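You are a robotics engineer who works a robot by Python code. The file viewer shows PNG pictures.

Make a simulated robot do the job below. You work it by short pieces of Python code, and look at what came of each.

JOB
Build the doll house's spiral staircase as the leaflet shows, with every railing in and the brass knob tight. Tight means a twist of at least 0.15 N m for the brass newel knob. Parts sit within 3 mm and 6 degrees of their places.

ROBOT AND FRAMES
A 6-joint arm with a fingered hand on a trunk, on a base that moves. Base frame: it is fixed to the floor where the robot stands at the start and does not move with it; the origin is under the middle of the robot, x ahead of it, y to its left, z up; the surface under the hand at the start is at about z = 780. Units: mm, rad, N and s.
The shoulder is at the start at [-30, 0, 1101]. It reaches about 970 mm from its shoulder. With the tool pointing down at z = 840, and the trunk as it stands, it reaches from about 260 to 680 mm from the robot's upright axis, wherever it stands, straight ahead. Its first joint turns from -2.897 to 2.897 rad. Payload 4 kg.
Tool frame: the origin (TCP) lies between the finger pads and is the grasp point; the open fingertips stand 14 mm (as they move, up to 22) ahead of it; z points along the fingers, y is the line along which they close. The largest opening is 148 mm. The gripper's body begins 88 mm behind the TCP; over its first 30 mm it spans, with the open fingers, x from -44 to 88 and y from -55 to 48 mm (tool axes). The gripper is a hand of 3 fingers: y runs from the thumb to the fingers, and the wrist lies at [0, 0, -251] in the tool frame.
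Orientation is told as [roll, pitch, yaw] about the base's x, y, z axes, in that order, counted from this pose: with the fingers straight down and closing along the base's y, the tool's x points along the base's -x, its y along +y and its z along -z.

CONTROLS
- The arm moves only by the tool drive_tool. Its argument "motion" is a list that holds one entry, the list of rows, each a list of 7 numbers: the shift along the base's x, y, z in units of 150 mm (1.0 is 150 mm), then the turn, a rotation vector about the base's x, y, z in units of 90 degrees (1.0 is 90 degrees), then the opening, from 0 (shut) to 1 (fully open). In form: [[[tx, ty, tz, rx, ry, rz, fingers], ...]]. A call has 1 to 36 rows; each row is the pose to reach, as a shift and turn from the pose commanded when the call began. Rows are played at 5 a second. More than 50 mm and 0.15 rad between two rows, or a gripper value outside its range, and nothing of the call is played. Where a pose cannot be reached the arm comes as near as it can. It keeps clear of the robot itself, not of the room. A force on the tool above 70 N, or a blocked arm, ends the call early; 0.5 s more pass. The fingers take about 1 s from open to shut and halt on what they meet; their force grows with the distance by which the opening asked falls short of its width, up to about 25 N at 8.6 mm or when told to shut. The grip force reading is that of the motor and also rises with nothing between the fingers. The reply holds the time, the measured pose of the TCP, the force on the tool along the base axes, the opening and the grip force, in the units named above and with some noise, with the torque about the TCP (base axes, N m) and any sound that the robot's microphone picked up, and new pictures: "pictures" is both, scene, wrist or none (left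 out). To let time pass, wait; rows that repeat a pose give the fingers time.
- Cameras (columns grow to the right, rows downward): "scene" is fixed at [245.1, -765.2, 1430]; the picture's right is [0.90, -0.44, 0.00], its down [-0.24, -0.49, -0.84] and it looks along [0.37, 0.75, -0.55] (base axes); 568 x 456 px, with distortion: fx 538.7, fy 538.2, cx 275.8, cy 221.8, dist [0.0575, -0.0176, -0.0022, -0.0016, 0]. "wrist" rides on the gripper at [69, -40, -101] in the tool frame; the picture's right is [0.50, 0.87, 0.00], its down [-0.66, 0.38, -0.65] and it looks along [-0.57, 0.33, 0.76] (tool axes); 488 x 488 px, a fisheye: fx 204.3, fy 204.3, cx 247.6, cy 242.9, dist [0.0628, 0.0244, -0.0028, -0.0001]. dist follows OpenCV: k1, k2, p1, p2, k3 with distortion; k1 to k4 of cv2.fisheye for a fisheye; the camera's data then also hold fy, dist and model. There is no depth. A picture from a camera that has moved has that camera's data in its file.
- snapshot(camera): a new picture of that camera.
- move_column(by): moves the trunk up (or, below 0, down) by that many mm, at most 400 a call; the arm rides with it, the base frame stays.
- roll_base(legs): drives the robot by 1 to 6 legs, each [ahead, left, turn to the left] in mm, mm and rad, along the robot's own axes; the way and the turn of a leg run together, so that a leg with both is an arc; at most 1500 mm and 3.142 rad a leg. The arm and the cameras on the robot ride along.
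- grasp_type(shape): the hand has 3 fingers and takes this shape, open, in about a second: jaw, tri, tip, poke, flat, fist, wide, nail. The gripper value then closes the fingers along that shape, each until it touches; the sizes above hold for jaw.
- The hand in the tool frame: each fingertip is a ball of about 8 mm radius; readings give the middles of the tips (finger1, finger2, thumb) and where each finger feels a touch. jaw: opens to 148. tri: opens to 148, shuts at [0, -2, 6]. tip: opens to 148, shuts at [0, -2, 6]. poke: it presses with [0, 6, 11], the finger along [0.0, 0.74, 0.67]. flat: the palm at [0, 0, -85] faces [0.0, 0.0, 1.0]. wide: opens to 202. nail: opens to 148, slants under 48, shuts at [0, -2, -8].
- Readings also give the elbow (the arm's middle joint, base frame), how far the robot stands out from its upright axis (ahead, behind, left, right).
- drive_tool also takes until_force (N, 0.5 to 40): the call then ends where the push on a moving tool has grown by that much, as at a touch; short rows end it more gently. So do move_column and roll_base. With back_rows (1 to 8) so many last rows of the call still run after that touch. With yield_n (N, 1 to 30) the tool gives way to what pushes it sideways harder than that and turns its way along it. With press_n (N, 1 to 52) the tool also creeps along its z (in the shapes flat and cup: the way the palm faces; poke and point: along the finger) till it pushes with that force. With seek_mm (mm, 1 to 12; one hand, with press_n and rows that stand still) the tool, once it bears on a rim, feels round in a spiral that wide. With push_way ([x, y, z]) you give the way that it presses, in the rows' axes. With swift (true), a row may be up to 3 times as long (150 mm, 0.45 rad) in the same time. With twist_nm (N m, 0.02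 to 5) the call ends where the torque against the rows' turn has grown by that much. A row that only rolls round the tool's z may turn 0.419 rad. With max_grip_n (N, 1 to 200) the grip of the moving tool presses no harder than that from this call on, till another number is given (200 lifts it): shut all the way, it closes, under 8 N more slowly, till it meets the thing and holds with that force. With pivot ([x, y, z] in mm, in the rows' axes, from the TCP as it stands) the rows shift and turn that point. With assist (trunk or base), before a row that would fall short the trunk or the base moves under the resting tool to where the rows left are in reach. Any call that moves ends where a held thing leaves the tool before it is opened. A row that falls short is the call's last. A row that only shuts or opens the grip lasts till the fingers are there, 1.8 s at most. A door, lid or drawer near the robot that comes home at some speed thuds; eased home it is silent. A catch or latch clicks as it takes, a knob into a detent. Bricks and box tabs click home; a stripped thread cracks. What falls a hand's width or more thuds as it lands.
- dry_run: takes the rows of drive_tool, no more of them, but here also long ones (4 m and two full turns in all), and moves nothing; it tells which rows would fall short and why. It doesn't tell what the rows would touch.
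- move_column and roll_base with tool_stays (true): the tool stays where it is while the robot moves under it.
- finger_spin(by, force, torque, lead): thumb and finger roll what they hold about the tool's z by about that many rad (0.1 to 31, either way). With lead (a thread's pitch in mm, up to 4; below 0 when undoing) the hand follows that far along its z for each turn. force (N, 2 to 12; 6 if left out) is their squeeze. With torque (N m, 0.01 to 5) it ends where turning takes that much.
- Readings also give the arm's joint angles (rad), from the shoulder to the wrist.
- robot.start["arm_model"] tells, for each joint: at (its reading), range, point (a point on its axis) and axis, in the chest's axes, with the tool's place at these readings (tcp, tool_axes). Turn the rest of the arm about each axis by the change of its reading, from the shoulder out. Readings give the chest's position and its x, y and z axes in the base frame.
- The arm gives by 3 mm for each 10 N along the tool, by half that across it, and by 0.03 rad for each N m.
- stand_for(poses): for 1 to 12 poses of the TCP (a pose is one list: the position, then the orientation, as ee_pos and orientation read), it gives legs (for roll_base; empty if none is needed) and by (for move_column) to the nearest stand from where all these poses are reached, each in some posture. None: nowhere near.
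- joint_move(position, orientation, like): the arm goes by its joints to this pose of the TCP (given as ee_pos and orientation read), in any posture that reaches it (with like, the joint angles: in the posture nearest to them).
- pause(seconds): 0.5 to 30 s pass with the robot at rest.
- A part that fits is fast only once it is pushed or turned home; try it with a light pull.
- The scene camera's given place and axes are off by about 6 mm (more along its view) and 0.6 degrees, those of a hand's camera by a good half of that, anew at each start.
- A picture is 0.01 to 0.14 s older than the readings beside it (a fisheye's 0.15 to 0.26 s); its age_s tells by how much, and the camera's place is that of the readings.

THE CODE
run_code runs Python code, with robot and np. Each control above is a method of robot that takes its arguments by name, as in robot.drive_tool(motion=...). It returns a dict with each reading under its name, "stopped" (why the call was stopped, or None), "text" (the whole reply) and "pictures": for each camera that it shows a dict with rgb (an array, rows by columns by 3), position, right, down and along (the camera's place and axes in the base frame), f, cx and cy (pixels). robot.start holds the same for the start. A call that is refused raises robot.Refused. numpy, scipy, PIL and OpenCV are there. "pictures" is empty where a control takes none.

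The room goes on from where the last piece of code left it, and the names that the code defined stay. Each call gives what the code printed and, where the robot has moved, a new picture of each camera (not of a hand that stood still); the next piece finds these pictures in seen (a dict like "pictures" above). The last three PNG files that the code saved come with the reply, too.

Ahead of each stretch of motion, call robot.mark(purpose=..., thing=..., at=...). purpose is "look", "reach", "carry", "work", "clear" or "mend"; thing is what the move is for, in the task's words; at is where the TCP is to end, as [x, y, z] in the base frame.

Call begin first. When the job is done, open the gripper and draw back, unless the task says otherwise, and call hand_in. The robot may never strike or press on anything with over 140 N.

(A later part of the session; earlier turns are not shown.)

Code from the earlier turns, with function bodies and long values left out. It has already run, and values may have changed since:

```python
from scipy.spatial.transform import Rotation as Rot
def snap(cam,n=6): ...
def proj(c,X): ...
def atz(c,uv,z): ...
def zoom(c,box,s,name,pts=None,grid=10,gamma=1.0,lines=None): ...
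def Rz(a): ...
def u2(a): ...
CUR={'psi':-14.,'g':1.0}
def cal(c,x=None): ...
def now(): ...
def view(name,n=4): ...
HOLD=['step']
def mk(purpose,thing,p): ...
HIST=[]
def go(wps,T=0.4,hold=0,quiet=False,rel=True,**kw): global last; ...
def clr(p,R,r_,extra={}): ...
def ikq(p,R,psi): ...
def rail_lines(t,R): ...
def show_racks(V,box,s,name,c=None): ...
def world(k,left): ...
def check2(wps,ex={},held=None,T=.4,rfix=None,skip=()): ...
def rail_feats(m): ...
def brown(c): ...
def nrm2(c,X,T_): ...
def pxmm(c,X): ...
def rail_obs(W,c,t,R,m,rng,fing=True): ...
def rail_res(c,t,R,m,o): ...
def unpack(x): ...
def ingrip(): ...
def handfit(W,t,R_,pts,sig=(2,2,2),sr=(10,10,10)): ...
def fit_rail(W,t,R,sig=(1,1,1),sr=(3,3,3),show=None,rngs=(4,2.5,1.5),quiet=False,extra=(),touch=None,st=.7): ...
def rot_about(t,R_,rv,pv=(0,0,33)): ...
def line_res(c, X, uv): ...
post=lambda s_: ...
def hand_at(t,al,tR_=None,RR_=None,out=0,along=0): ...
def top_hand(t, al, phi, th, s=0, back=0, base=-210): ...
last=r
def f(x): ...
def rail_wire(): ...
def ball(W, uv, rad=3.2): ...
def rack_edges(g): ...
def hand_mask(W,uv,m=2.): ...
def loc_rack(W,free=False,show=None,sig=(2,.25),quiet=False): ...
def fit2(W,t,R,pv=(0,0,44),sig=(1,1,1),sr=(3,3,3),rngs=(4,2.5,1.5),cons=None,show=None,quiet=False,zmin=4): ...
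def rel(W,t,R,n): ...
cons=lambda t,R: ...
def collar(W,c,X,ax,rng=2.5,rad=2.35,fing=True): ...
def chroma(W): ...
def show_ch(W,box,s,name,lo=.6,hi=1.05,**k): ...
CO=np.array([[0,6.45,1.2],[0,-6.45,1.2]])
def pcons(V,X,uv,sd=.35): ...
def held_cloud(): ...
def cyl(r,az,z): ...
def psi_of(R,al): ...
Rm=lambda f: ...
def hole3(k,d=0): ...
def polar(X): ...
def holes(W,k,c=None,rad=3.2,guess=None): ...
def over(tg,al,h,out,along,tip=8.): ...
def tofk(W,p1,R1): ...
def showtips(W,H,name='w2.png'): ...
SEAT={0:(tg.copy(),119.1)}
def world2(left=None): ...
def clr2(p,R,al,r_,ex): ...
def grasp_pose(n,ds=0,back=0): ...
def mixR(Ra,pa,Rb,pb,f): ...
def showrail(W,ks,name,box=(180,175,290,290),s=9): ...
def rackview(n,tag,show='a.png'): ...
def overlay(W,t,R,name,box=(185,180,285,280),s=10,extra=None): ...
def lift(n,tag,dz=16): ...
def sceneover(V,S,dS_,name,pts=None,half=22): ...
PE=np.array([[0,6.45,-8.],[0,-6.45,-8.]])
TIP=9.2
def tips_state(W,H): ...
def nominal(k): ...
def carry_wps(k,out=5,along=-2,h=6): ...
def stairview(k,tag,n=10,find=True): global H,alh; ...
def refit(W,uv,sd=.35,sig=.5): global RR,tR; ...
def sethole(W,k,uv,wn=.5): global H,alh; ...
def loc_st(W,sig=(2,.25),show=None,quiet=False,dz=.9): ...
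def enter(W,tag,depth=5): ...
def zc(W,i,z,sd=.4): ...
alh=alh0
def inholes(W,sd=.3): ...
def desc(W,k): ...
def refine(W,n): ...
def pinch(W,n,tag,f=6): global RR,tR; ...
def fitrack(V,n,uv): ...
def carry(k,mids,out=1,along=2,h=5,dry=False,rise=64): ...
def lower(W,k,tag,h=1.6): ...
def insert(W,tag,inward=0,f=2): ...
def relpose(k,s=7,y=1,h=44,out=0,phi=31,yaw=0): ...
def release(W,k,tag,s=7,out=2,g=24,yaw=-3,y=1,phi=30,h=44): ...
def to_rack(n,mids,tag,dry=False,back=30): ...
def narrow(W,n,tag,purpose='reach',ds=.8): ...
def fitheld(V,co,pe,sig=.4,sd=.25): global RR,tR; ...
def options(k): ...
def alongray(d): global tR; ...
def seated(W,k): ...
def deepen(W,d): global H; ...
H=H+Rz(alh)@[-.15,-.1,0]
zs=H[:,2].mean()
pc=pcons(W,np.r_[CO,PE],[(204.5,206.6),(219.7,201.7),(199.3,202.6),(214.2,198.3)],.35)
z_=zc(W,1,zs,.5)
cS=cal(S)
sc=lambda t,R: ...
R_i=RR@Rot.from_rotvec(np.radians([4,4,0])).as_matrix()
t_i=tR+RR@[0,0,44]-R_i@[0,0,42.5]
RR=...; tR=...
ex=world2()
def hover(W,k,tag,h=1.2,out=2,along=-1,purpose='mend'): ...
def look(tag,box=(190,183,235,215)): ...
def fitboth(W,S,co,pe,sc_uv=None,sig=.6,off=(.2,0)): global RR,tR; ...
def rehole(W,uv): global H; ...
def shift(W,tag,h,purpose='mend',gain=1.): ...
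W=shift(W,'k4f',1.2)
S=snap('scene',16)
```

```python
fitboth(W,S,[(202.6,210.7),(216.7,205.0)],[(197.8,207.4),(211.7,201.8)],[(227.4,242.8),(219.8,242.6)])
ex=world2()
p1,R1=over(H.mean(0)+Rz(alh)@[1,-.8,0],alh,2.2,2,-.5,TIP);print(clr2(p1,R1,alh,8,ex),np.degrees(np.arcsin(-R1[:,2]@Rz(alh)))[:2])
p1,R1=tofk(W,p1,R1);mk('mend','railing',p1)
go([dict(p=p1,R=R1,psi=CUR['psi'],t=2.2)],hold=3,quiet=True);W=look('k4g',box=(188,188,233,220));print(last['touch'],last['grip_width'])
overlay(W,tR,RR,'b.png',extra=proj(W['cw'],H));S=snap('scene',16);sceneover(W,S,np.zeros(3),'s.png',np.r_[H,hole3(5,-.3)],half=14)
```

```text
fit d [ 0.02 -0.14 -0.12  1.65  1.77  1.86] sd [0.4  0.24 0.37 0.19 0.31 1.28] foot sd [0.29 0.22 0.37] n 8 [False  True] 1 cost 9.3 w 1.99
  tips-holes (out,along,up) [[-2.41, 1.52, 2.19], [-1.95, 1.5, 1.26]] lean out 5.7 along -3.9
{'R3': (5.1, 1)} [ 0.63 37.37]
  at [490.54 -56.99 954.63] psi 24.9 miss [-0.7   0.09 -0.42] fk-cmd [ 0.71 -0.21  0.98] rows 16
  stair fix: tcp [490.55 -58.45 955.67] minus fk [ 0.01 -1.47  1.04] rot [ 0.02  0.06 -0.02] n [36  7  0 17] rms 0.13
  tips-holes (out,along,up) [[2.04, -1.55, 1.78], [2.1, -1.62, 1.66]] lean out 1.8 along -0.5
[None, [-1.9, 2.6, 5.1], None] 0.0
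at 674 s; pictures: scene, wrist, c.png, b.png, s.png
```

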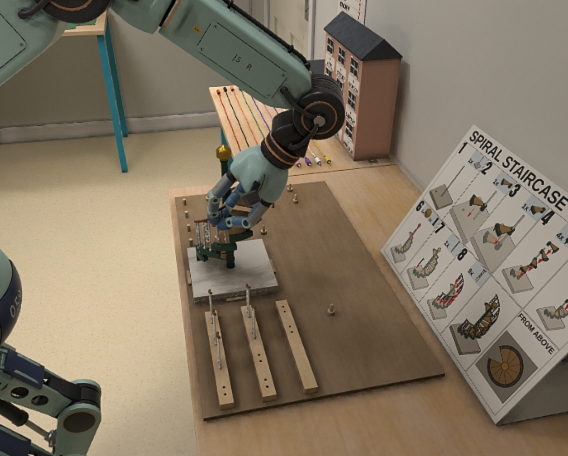

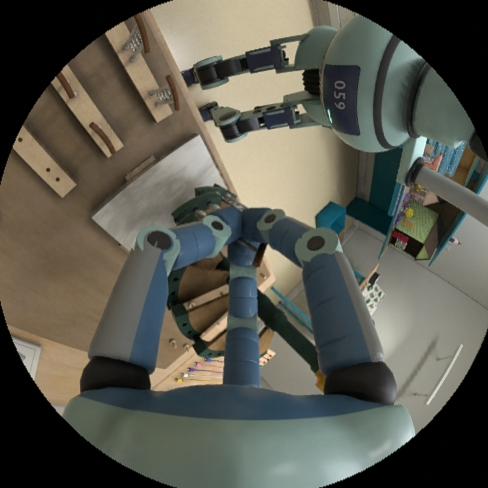

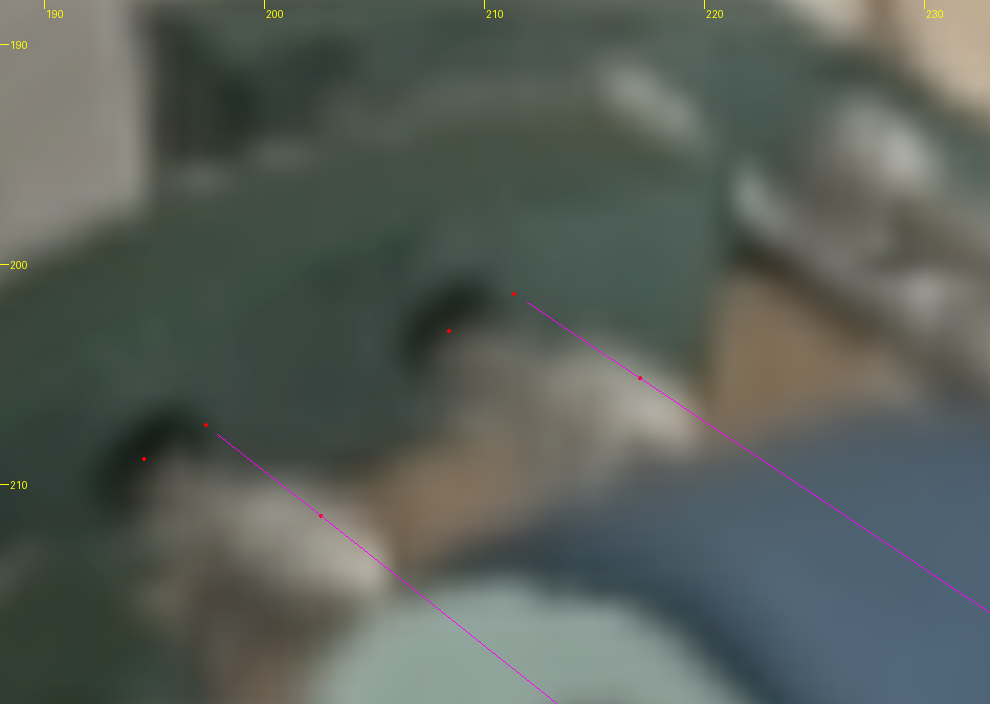

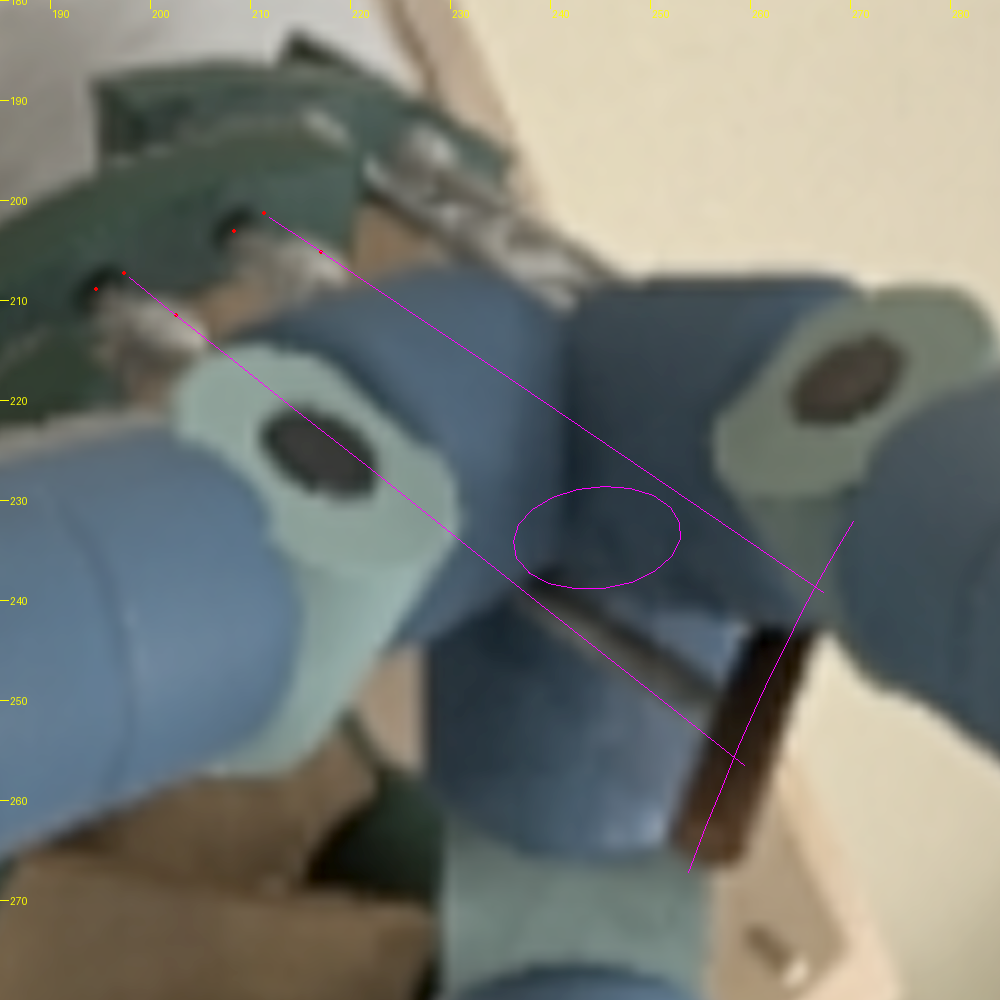

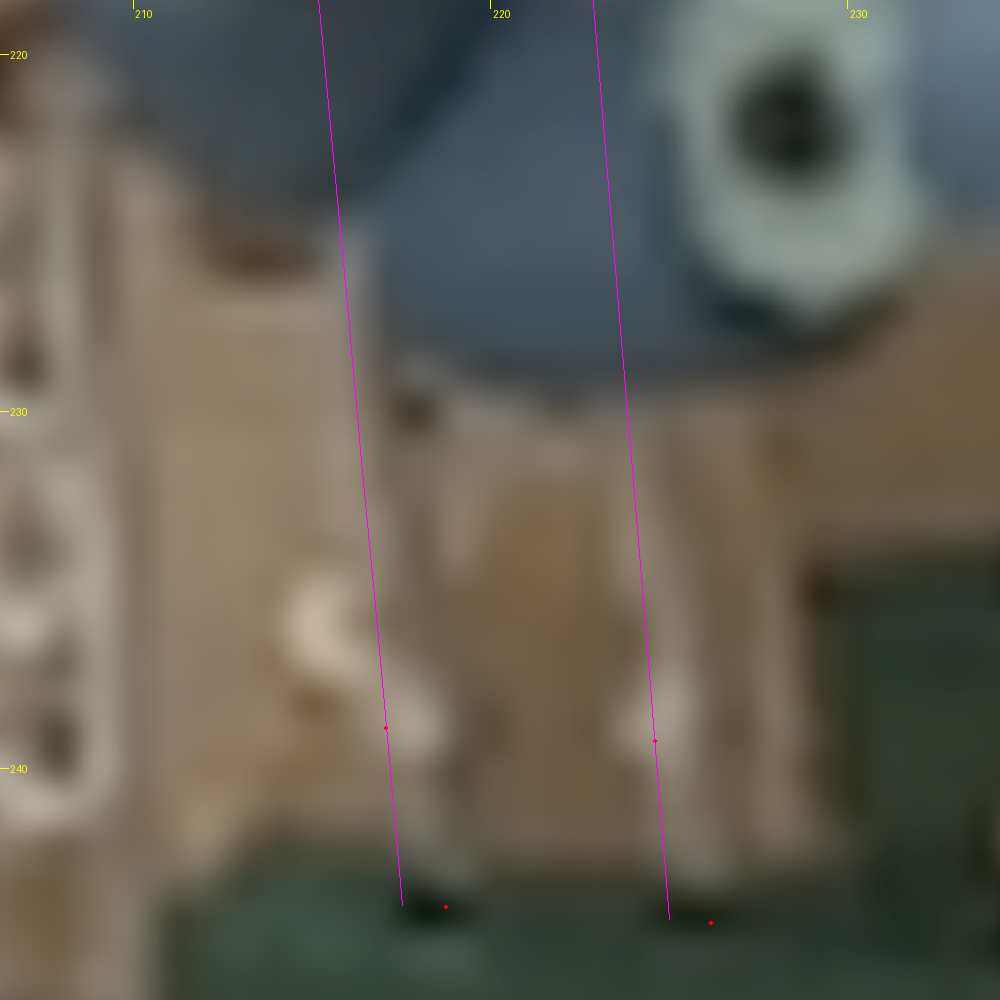

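```python
e=fitboth(W,S,[(201.0,212.6),(215.1,206.8)],[(196.1,210.2),(210.0,204.4)],[(226.3,243.4),(219.0,243.2)],off=(.3,0))
overlay(W,tR,RR,'b.png',box=(188,188,233,220),s=22,extra=proj(W['cw'],H))
W=shift(W,'k4h',-.9);print(last['touch'],last['grip_width'],last['force'])
zoom(W,(188,188,233,220),22,'c.png',gamma=.7,grid=5,pts=proj(W['cw'],H));S=snap('scene',16);sceneover(W,S,np.zeros(3),'s.png',np.r_[H,hole3(5,-.3)],half=14)
```

```text
fit d [ 0.46  0.01 -0.16  2.13  2.34 -0.33] sd [0.44 0.26 0.4  0.2  0.33 1.48] foot sd [0.31 0.24 0.41] n 7 [False  True] 0 cost 12.2 w 2.01
  tips-holes (out,along,up) [[0.42, 0.4, 2.01], [0.37, 0.35, 1.42]] lean out 4.1 along -2.6
  tips-holes (out,along,up) [[0.42, 0.4, 2.01], [0.37, 0.35, 1.42]] lean out 4.1 along -2.6
  at [490.02 -56.84 951.87] psi 24.8 miss [-0.41 -0.38 -0.14] fk-cmd [ 0.29 -0.59  0.84] rows 5
  stair fix: tcp [490.61 -58.69 953.46] minus fk [ 0.59 -1.85  1.59] rot [0.06 0.   0.08] n [36  7  0 17] rms 0.15
  tips-holes (out,along,up) [[0.51, 0.48, -0.2], [0.48, 0.42, -0.77]] lean out 4.2 along -2.5
[None, [-2.5, 2.0, 5.0], None] 0.0 [0.1, -0.7, 0.4]
at 675 s; pictures: scene, wrist, b.png, c.png, s.png
```

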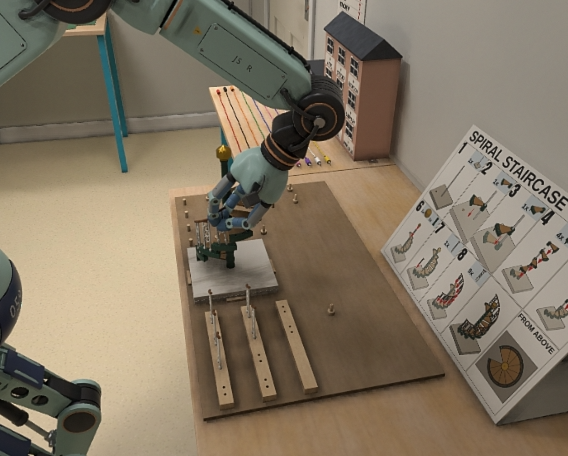

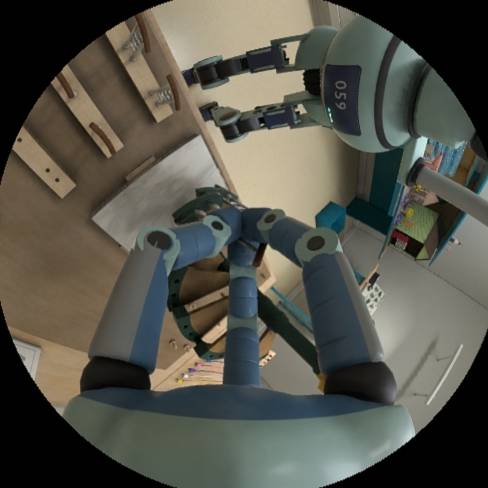

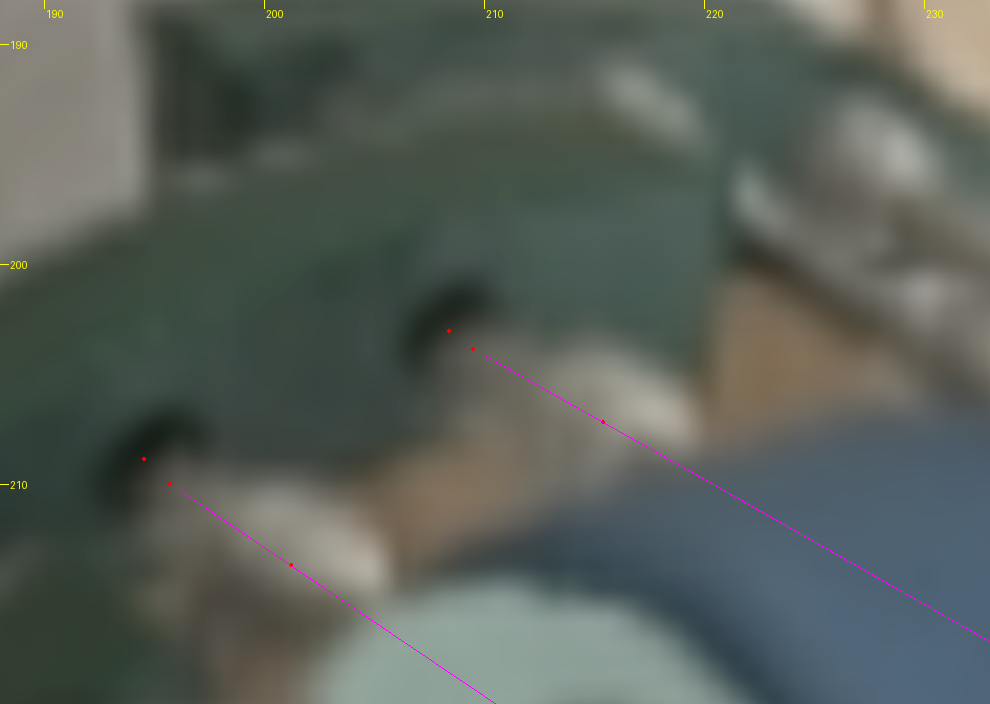

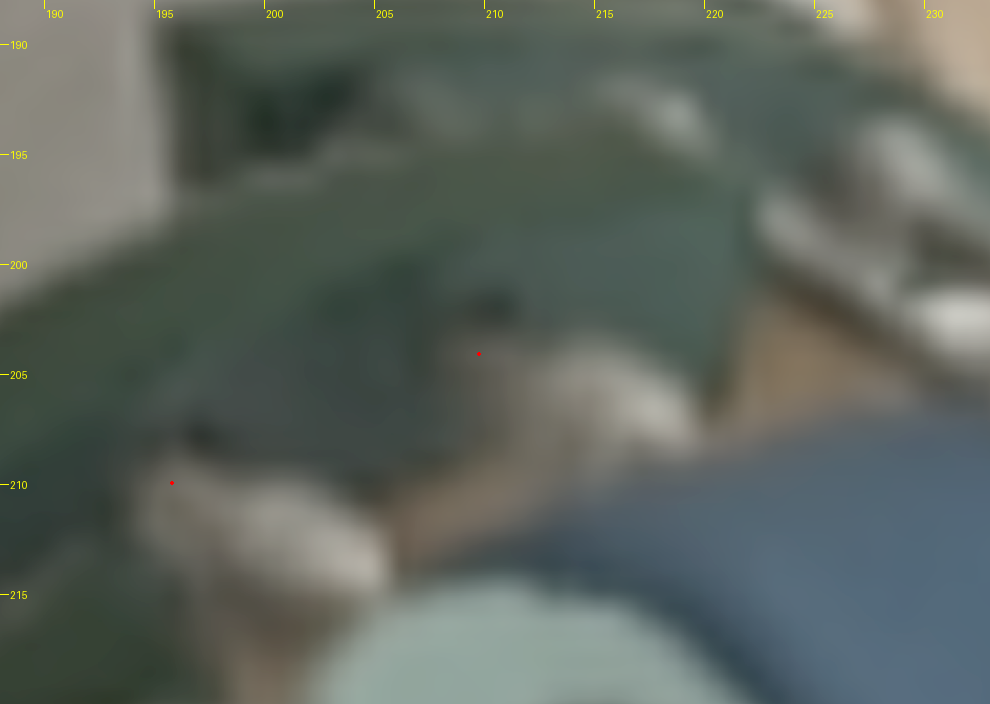

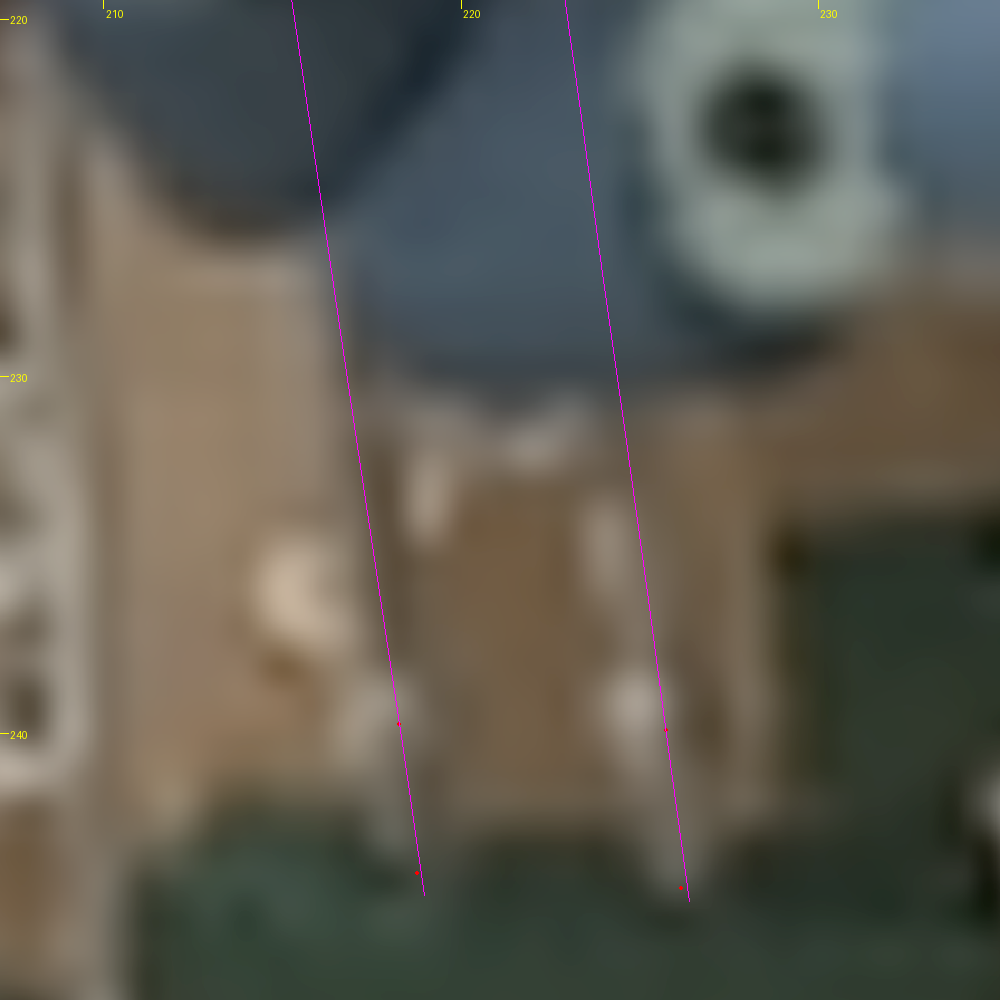

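```python
def step(d,tag,purpose='work',f=None,box=(188,188,233,220),scene=True):
    global W,S
    p,R=now();q=p+Rz(alh)@np.array(d,float);mk(purpose,'railing',q)
    kw=dict(until_force=f) if f else {}
    go([dict(p=q,v=7)],hold=1,quiet=True,**kw);W=view(tag,10);loc_st(W);tips_state(W,H);print(last['touch'],last['grip_width'],last['force'])
    overlay(W,tR,RR,'b.png',extra=proj(W['cw'],H));zoom(W,box,22,'c.png',gamma=.7,grid=5,pts=proj(W['cw'],H))
    if scene: S=snap('scene',16);sceneover(W,S,np.zeros(3),'s.png',H,half=14)
step([-.1,-.45,-2],'k4i')
```

```text
at [490.34 -55.44 950.25] psi 24.9 miss [0.65 1.07 0.37] fk-cmd [0.94 0.48 1.21] rows 5
  stair fix: tcp [490.3  -57.44 951.4 ] minus fk [-0.03 -2.    1.15] rot [0.   0.06 0.02] n [36  7  0 17] rms 0.18
  tips-holes (out,along,up) [[-0.39, -0.4, -2.26], [-0.42, -0.45, -2.84]] lean out 4.2 along -2.5
[None, [-2.3, 1.6, 4.7], None] 0.0 [0.3, 0.0, 0.4]
at 676 s; pictures: scene, wrist, b.png, c.png, s.png
```

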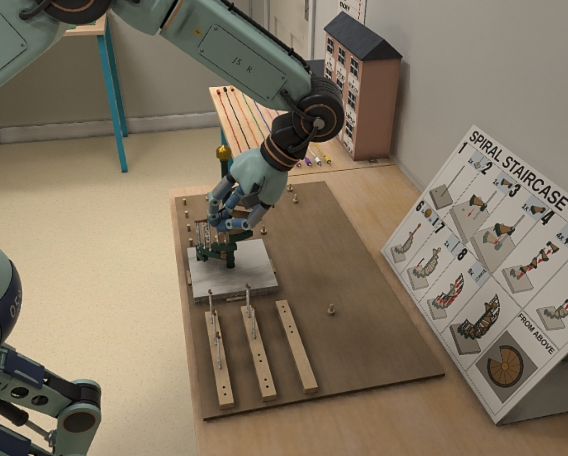

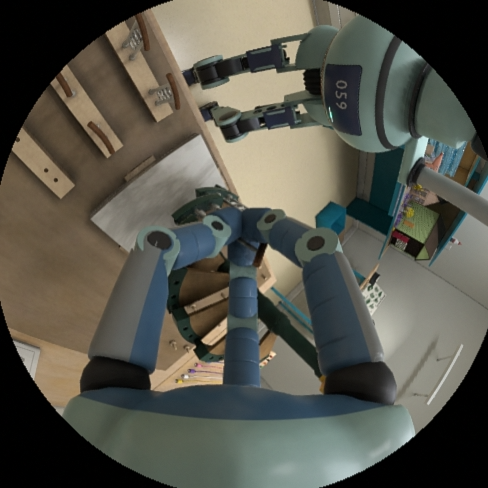

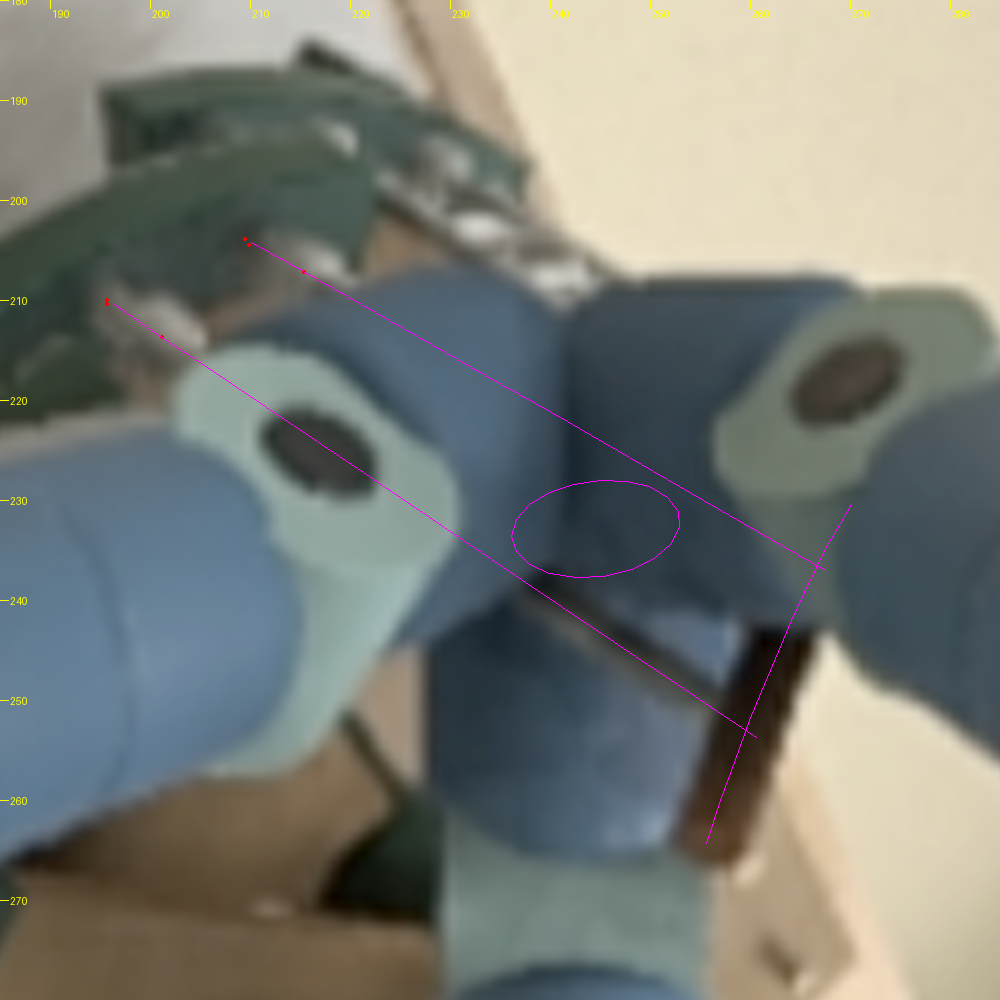

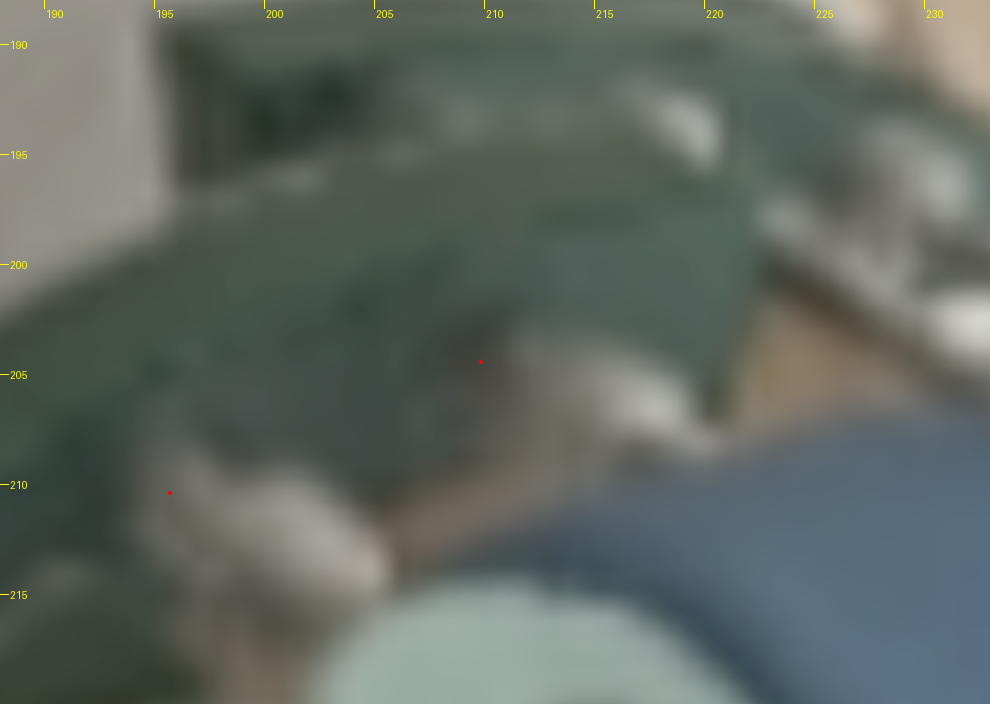

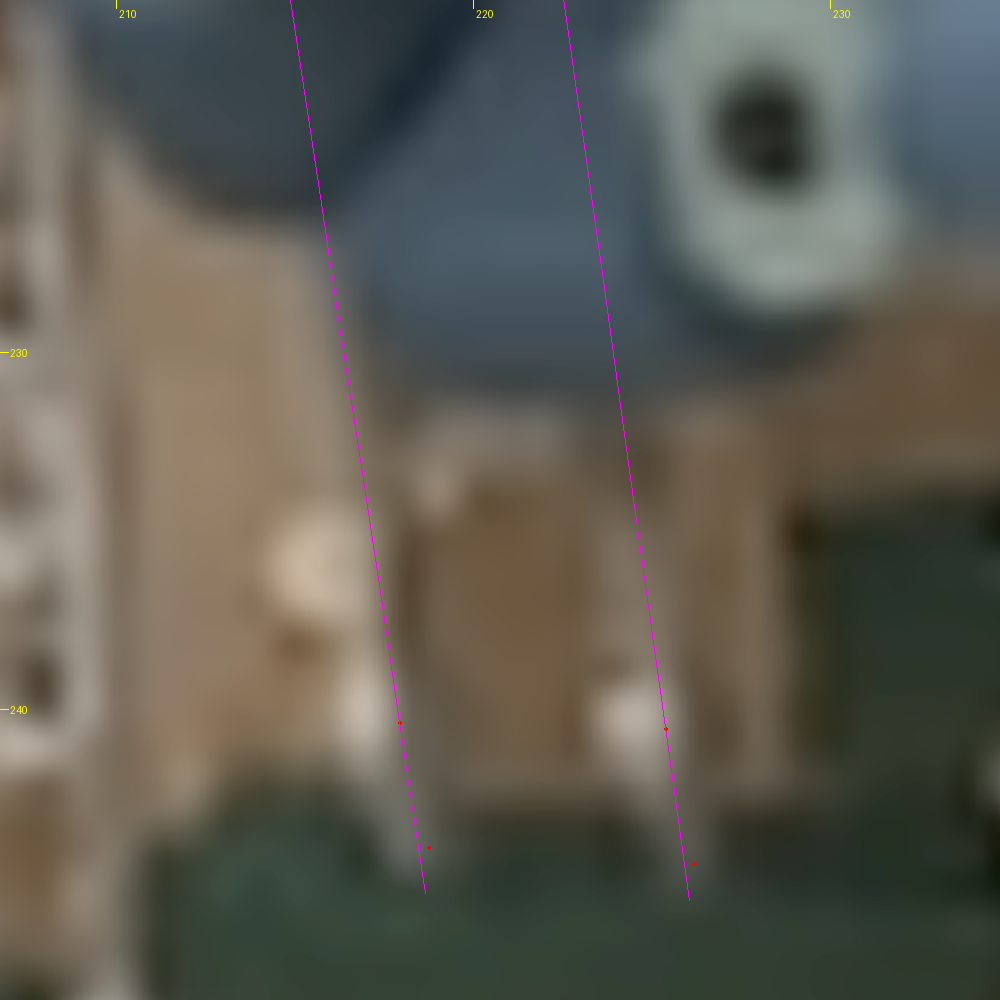

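```python
def home(tag,lat,dz,f=2.5):
    global W
    p,R=now();d=Rz(alh)@np.array([lat[0],lat[1],0.]);mk('work','railing',p+d-[0,0,dz])
    go([dict(p=p+.5*d-[0,0,.35*dz],v=8),dict(p=p+d-[0,0,.7*dz],v=8),dict(p=p+d-[0,0,dz+1.5],v=8)],hold=1,until_force=f)
    W=view(tag,10);loc_st(W);tips_state(W,H);overlay(W,tR,RR,'b.png',extra=proj(W['cw'],H));zoom(W,(190,185,235,220),22,'c.png',gamma=.7,grid=5,pts=proj(W['cw'],H+[0,0,1.2]))
home('k4j',(-1.5,1.8),6.8)
S=snap('scene',16);sceneover(W,S,np.zeros(3),'s.png',H+[0,0,1.2],half=14)
```

```text
t:678.4 | stopped:stopped in row 8: the force on the tool changed by as much as was asked; the commanded pose now lies on the row's line, as far along as the tool got | force:[0.0, -0.1, 1.1] | torque:[0.03, -0.04, 0.02] | grip_width:0.0 | gripper_force:6.1 | fingertips:[[4.1, 1.5, 4.2], [-3.7, 4.1, 5.2], [0.1, -5.3, 4.6]] | joint angles:[0.175, 0.705, 0.0, 1.354, 0.11, 1.585, -2.466] {'touch': [None, [-1.9, 2.4, 6.5], None], "joints allow a turn about the tool's z of": [5.411, -0.524], 'stopped in row 8': "the force on the tool changed by as much as was asked; the commanded pose now lies on the row's line, as far along as the tool got"}
  at [492.18 -55.84 943.57] psi 24.8 miss [-0.48 -0.72  1.63] fk-cmd [0. 0. 0.] rows 9
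  stair fix: tcp [492.88 -57.58 944.9 ] minus fk [ 0.7  -1.75  1.32] rot [0.02 0.04 0.11] n [36  7  0 17] rms 0.17
  tips-holes (out,along,up) [[-1.59, 1.8, -8.77], [-1.63, 1.75, -9.34]] lean out 4.2 along -2.5
at 678 s; pictures: scene, wrist, b.png, c.png, s.png
```

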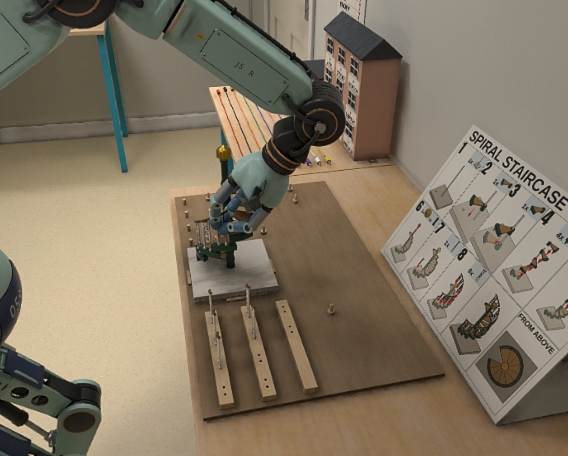

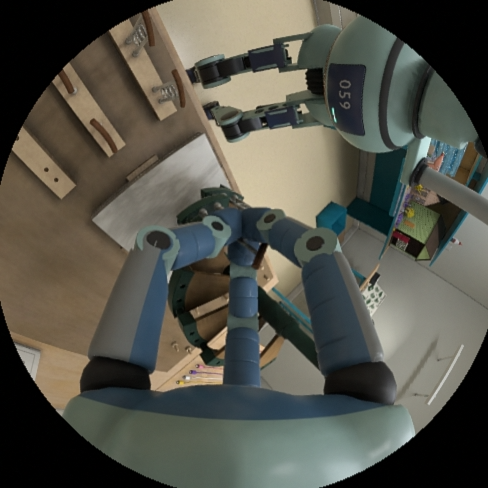

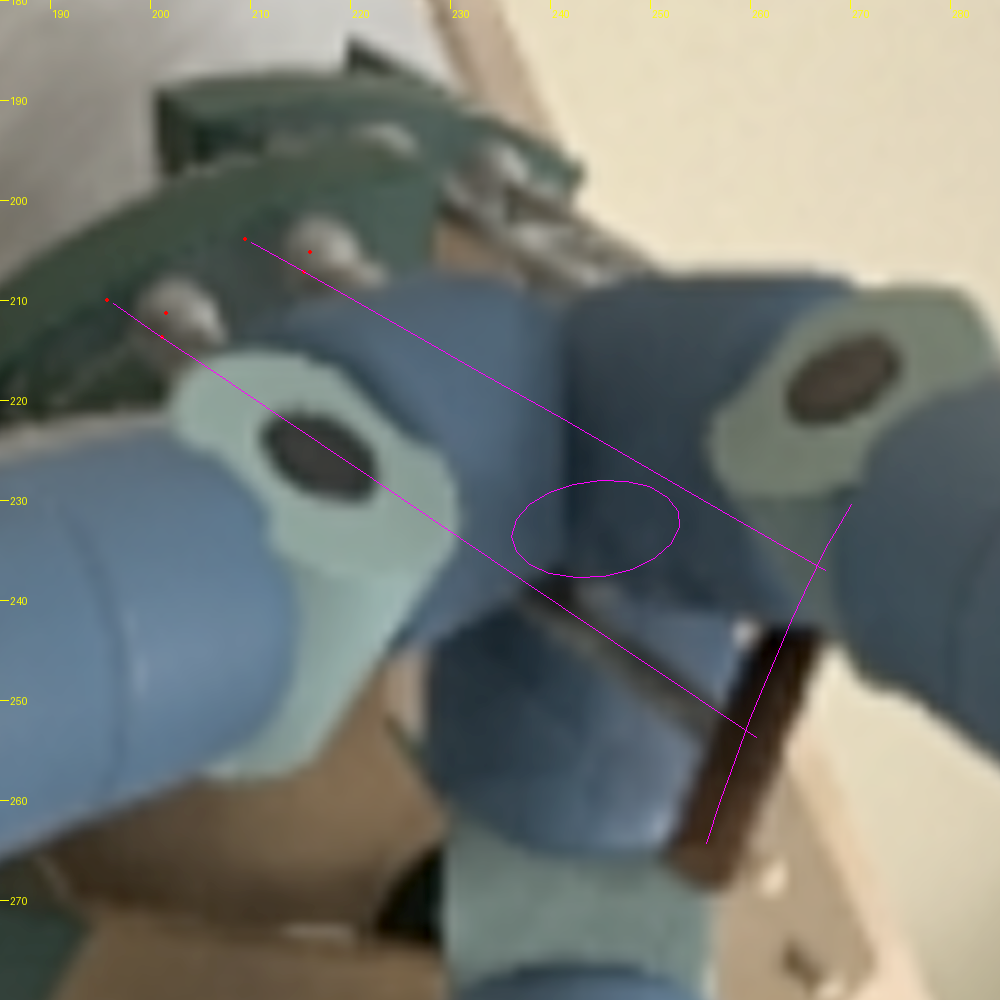

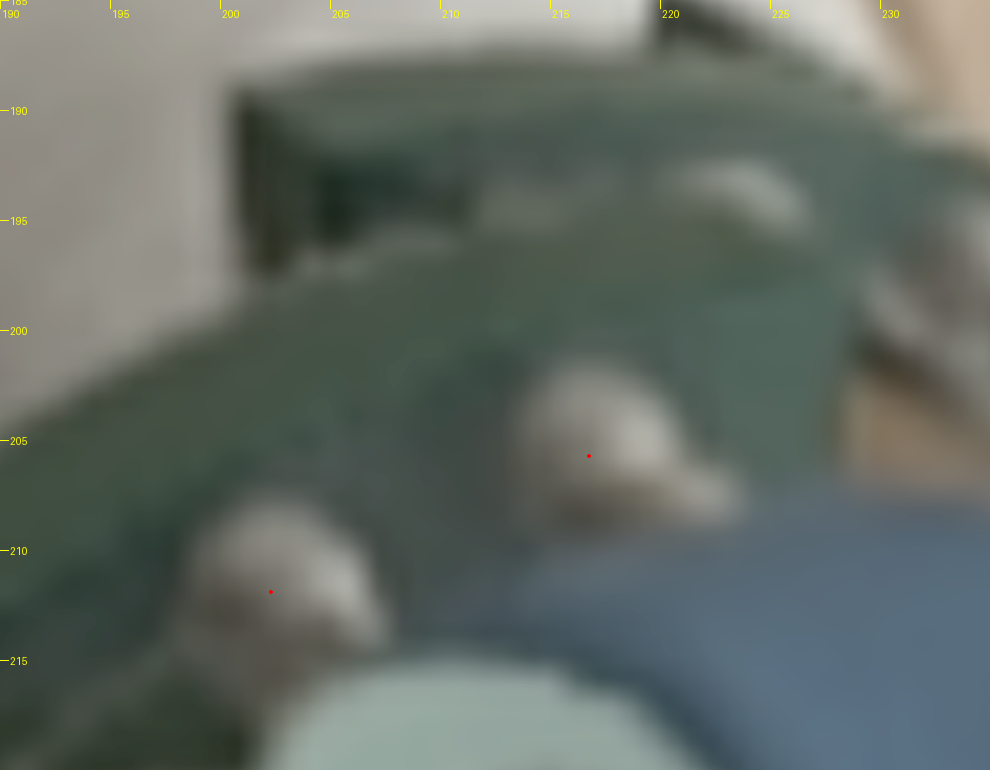

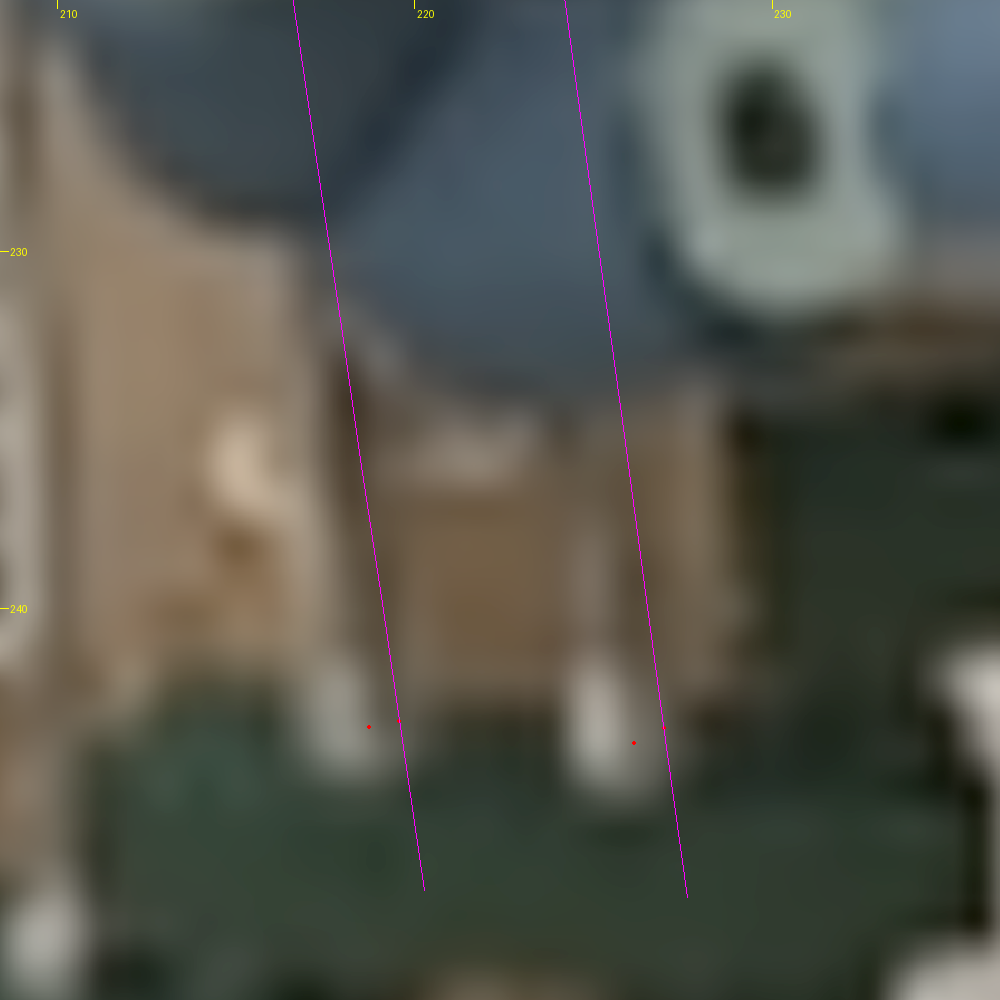

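```python
seated(W,4)
def release(W,k,tag,s=7,g=24,dz=.8):
    t,a=SEAT[k];q=(W['pw']+W['Rw']@[0,0,4]-t)@Rz(a);p,R=now();p1=p+Rz(a)@[s-q[0],0,dz];CUR['g']=min(10,last['grip_width'])/148
    ex=world2();print([clr(W['pw']+p1-p-d*u2(a),W['Rw'],20,ex) for d in(0,2.6)])
    mk('clear','railing',p1)
    go([dict(p=p+.3*(p1-p)*[1,1,0],g=14,t=.35),dict(p=p1,g=g,t=.5)],hold=2,quiet=True);HOLD[0]=None
    W=view(tag,10);loc_st(W);desc(W,k);showrail(W,[k-1,k],'a.png');return W
W=release(W,4,'k4k')
p,R=now();to_rack('1b',[(p+[20,-65,45],.35,170)],'r5a',dry=True)
```

```text
pinch [ 5.66  0.42 44.17] axis [ 0.31 37.51] psi-al -213.3307567532398
[{'s7': (6.9, 26), 'R3': (7.9, 1), 'R4': (3.8, 18)}, {'s7': (5.0, 26), 's8': (6.9, 30), 'R3': (5.4, 1), 'R4': (4.2, 1)}]
  at [492.29 -56.48 944.44] psi 24.9 miss [0.81 0.49 0.06] fk-cmd [0.81 0.49 0.06] rows 9
  stair fix: tcp [492.28 -58.57 945.88] minus fk [-0.01 -2.09  1.44] rot [ 0.02 -0.01  0.04] n [36  6  0 17] rms 0.14
  pinch [ 6.82  0.43 45.15] axis [ 0.35 37.49] psi-al -213.2935344646762
rows 18 {'s6': (11.1, 0.0, 22), 's7': (6.6, 0.0, 25), 's8': (8.7, 0.0, 30), 'sleeve': (10.6, 0.0, 24), 'R3': (7.2, 0.0, 1), 'R4': (4.9, 2.6, 18), 'Rk1b': (8.2, 17.0, 1)} J5 0.11..0.58 J6min 1.11 J7 -2.47..-1.98 J4min 1.22 err 0.0 maxdq 0.08
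not run
at 681 s; pictures: scene, wrist, a.png
```

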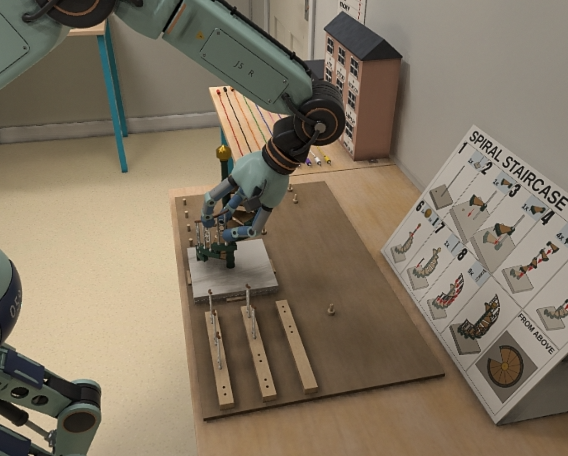

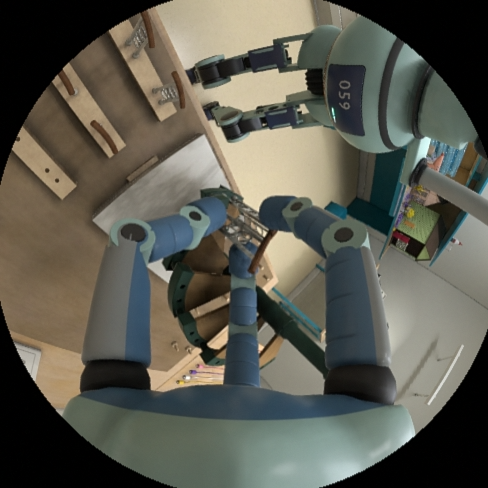

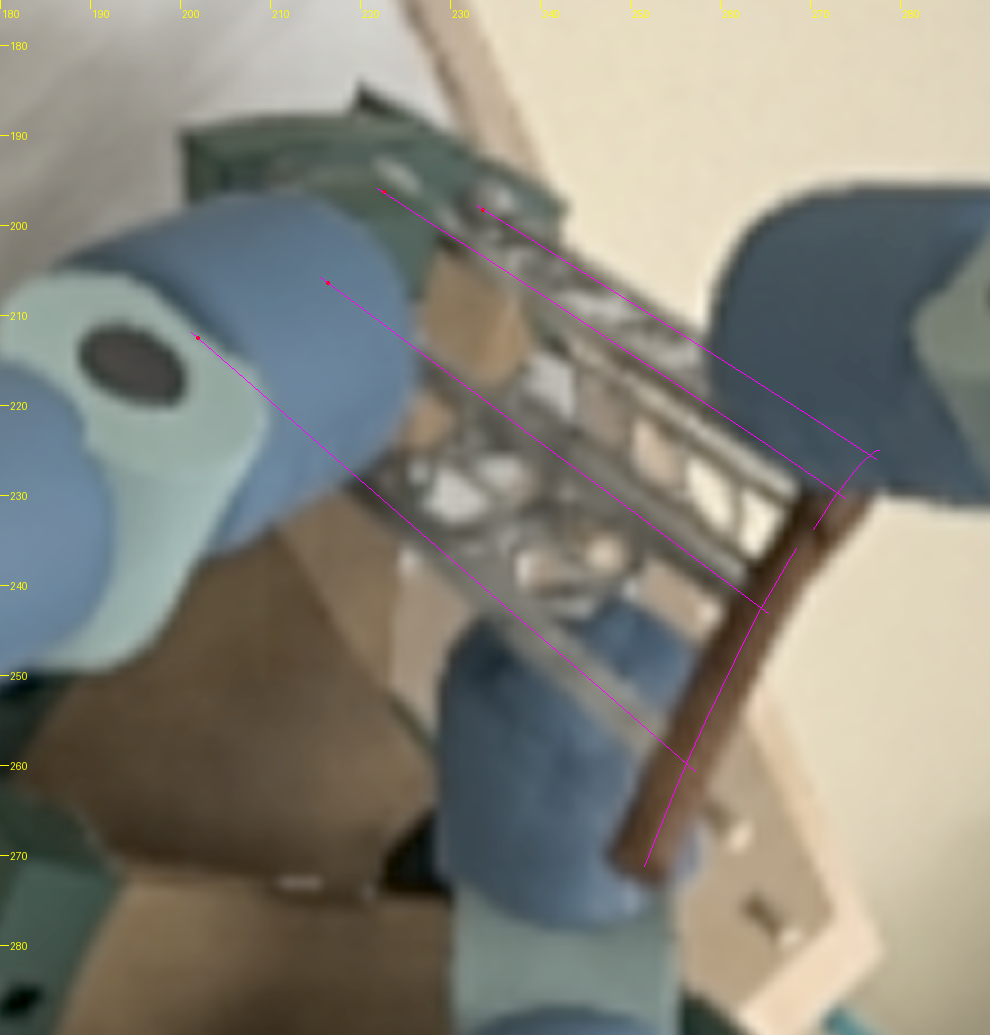

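```python
GP=dict(phi=30,h=47.3,s=2.8,y=-.4,out=0)
W=to_rack('1b',[(p+[20,-65,45],.35,170)],'r5a')
if W is not None: refine(W,'1b')
```

```text
rows 18 {'s6': (11.1, 0.0, 22), 's7': (6.6, 0.0, 25), 's8': (8.7, 0.0, 30), 'sleeve': (10.6, 0.0, 24), 'R3': (7.2, 0.0, 1), 'R4': (4.9, 2.6, 18), 'Rk1b': (8.2, 16.7, 1)} J5 0.11..0.58 J6min 1.11 J7 -2.47..-1.98 J4min 1.22 err 0.0 maxdq 0.08
  at [ 486.6  -186.08  850.96] psi -43.5 miss [-0.59 -0.75 -0.71] fk-cmd [ 0.22 -0.25 -0.64] rows 20
  rack fix: tcp [ 486.02 -186.84  851.3 ] minus fk [-0.57 -0.76  0.35] rot [-0.03 -0.08 -0.14] n 77 rms 0.14 []
  pinch [ 4.99  0.44 46.55] axis [-0.09 28.89]
  rack offset (array([ 0.03,  0.25, -0.  ]), array([-0.37,  0.01, -0.09]))
at 686 s; pictures: scene, wrist, a.png
```

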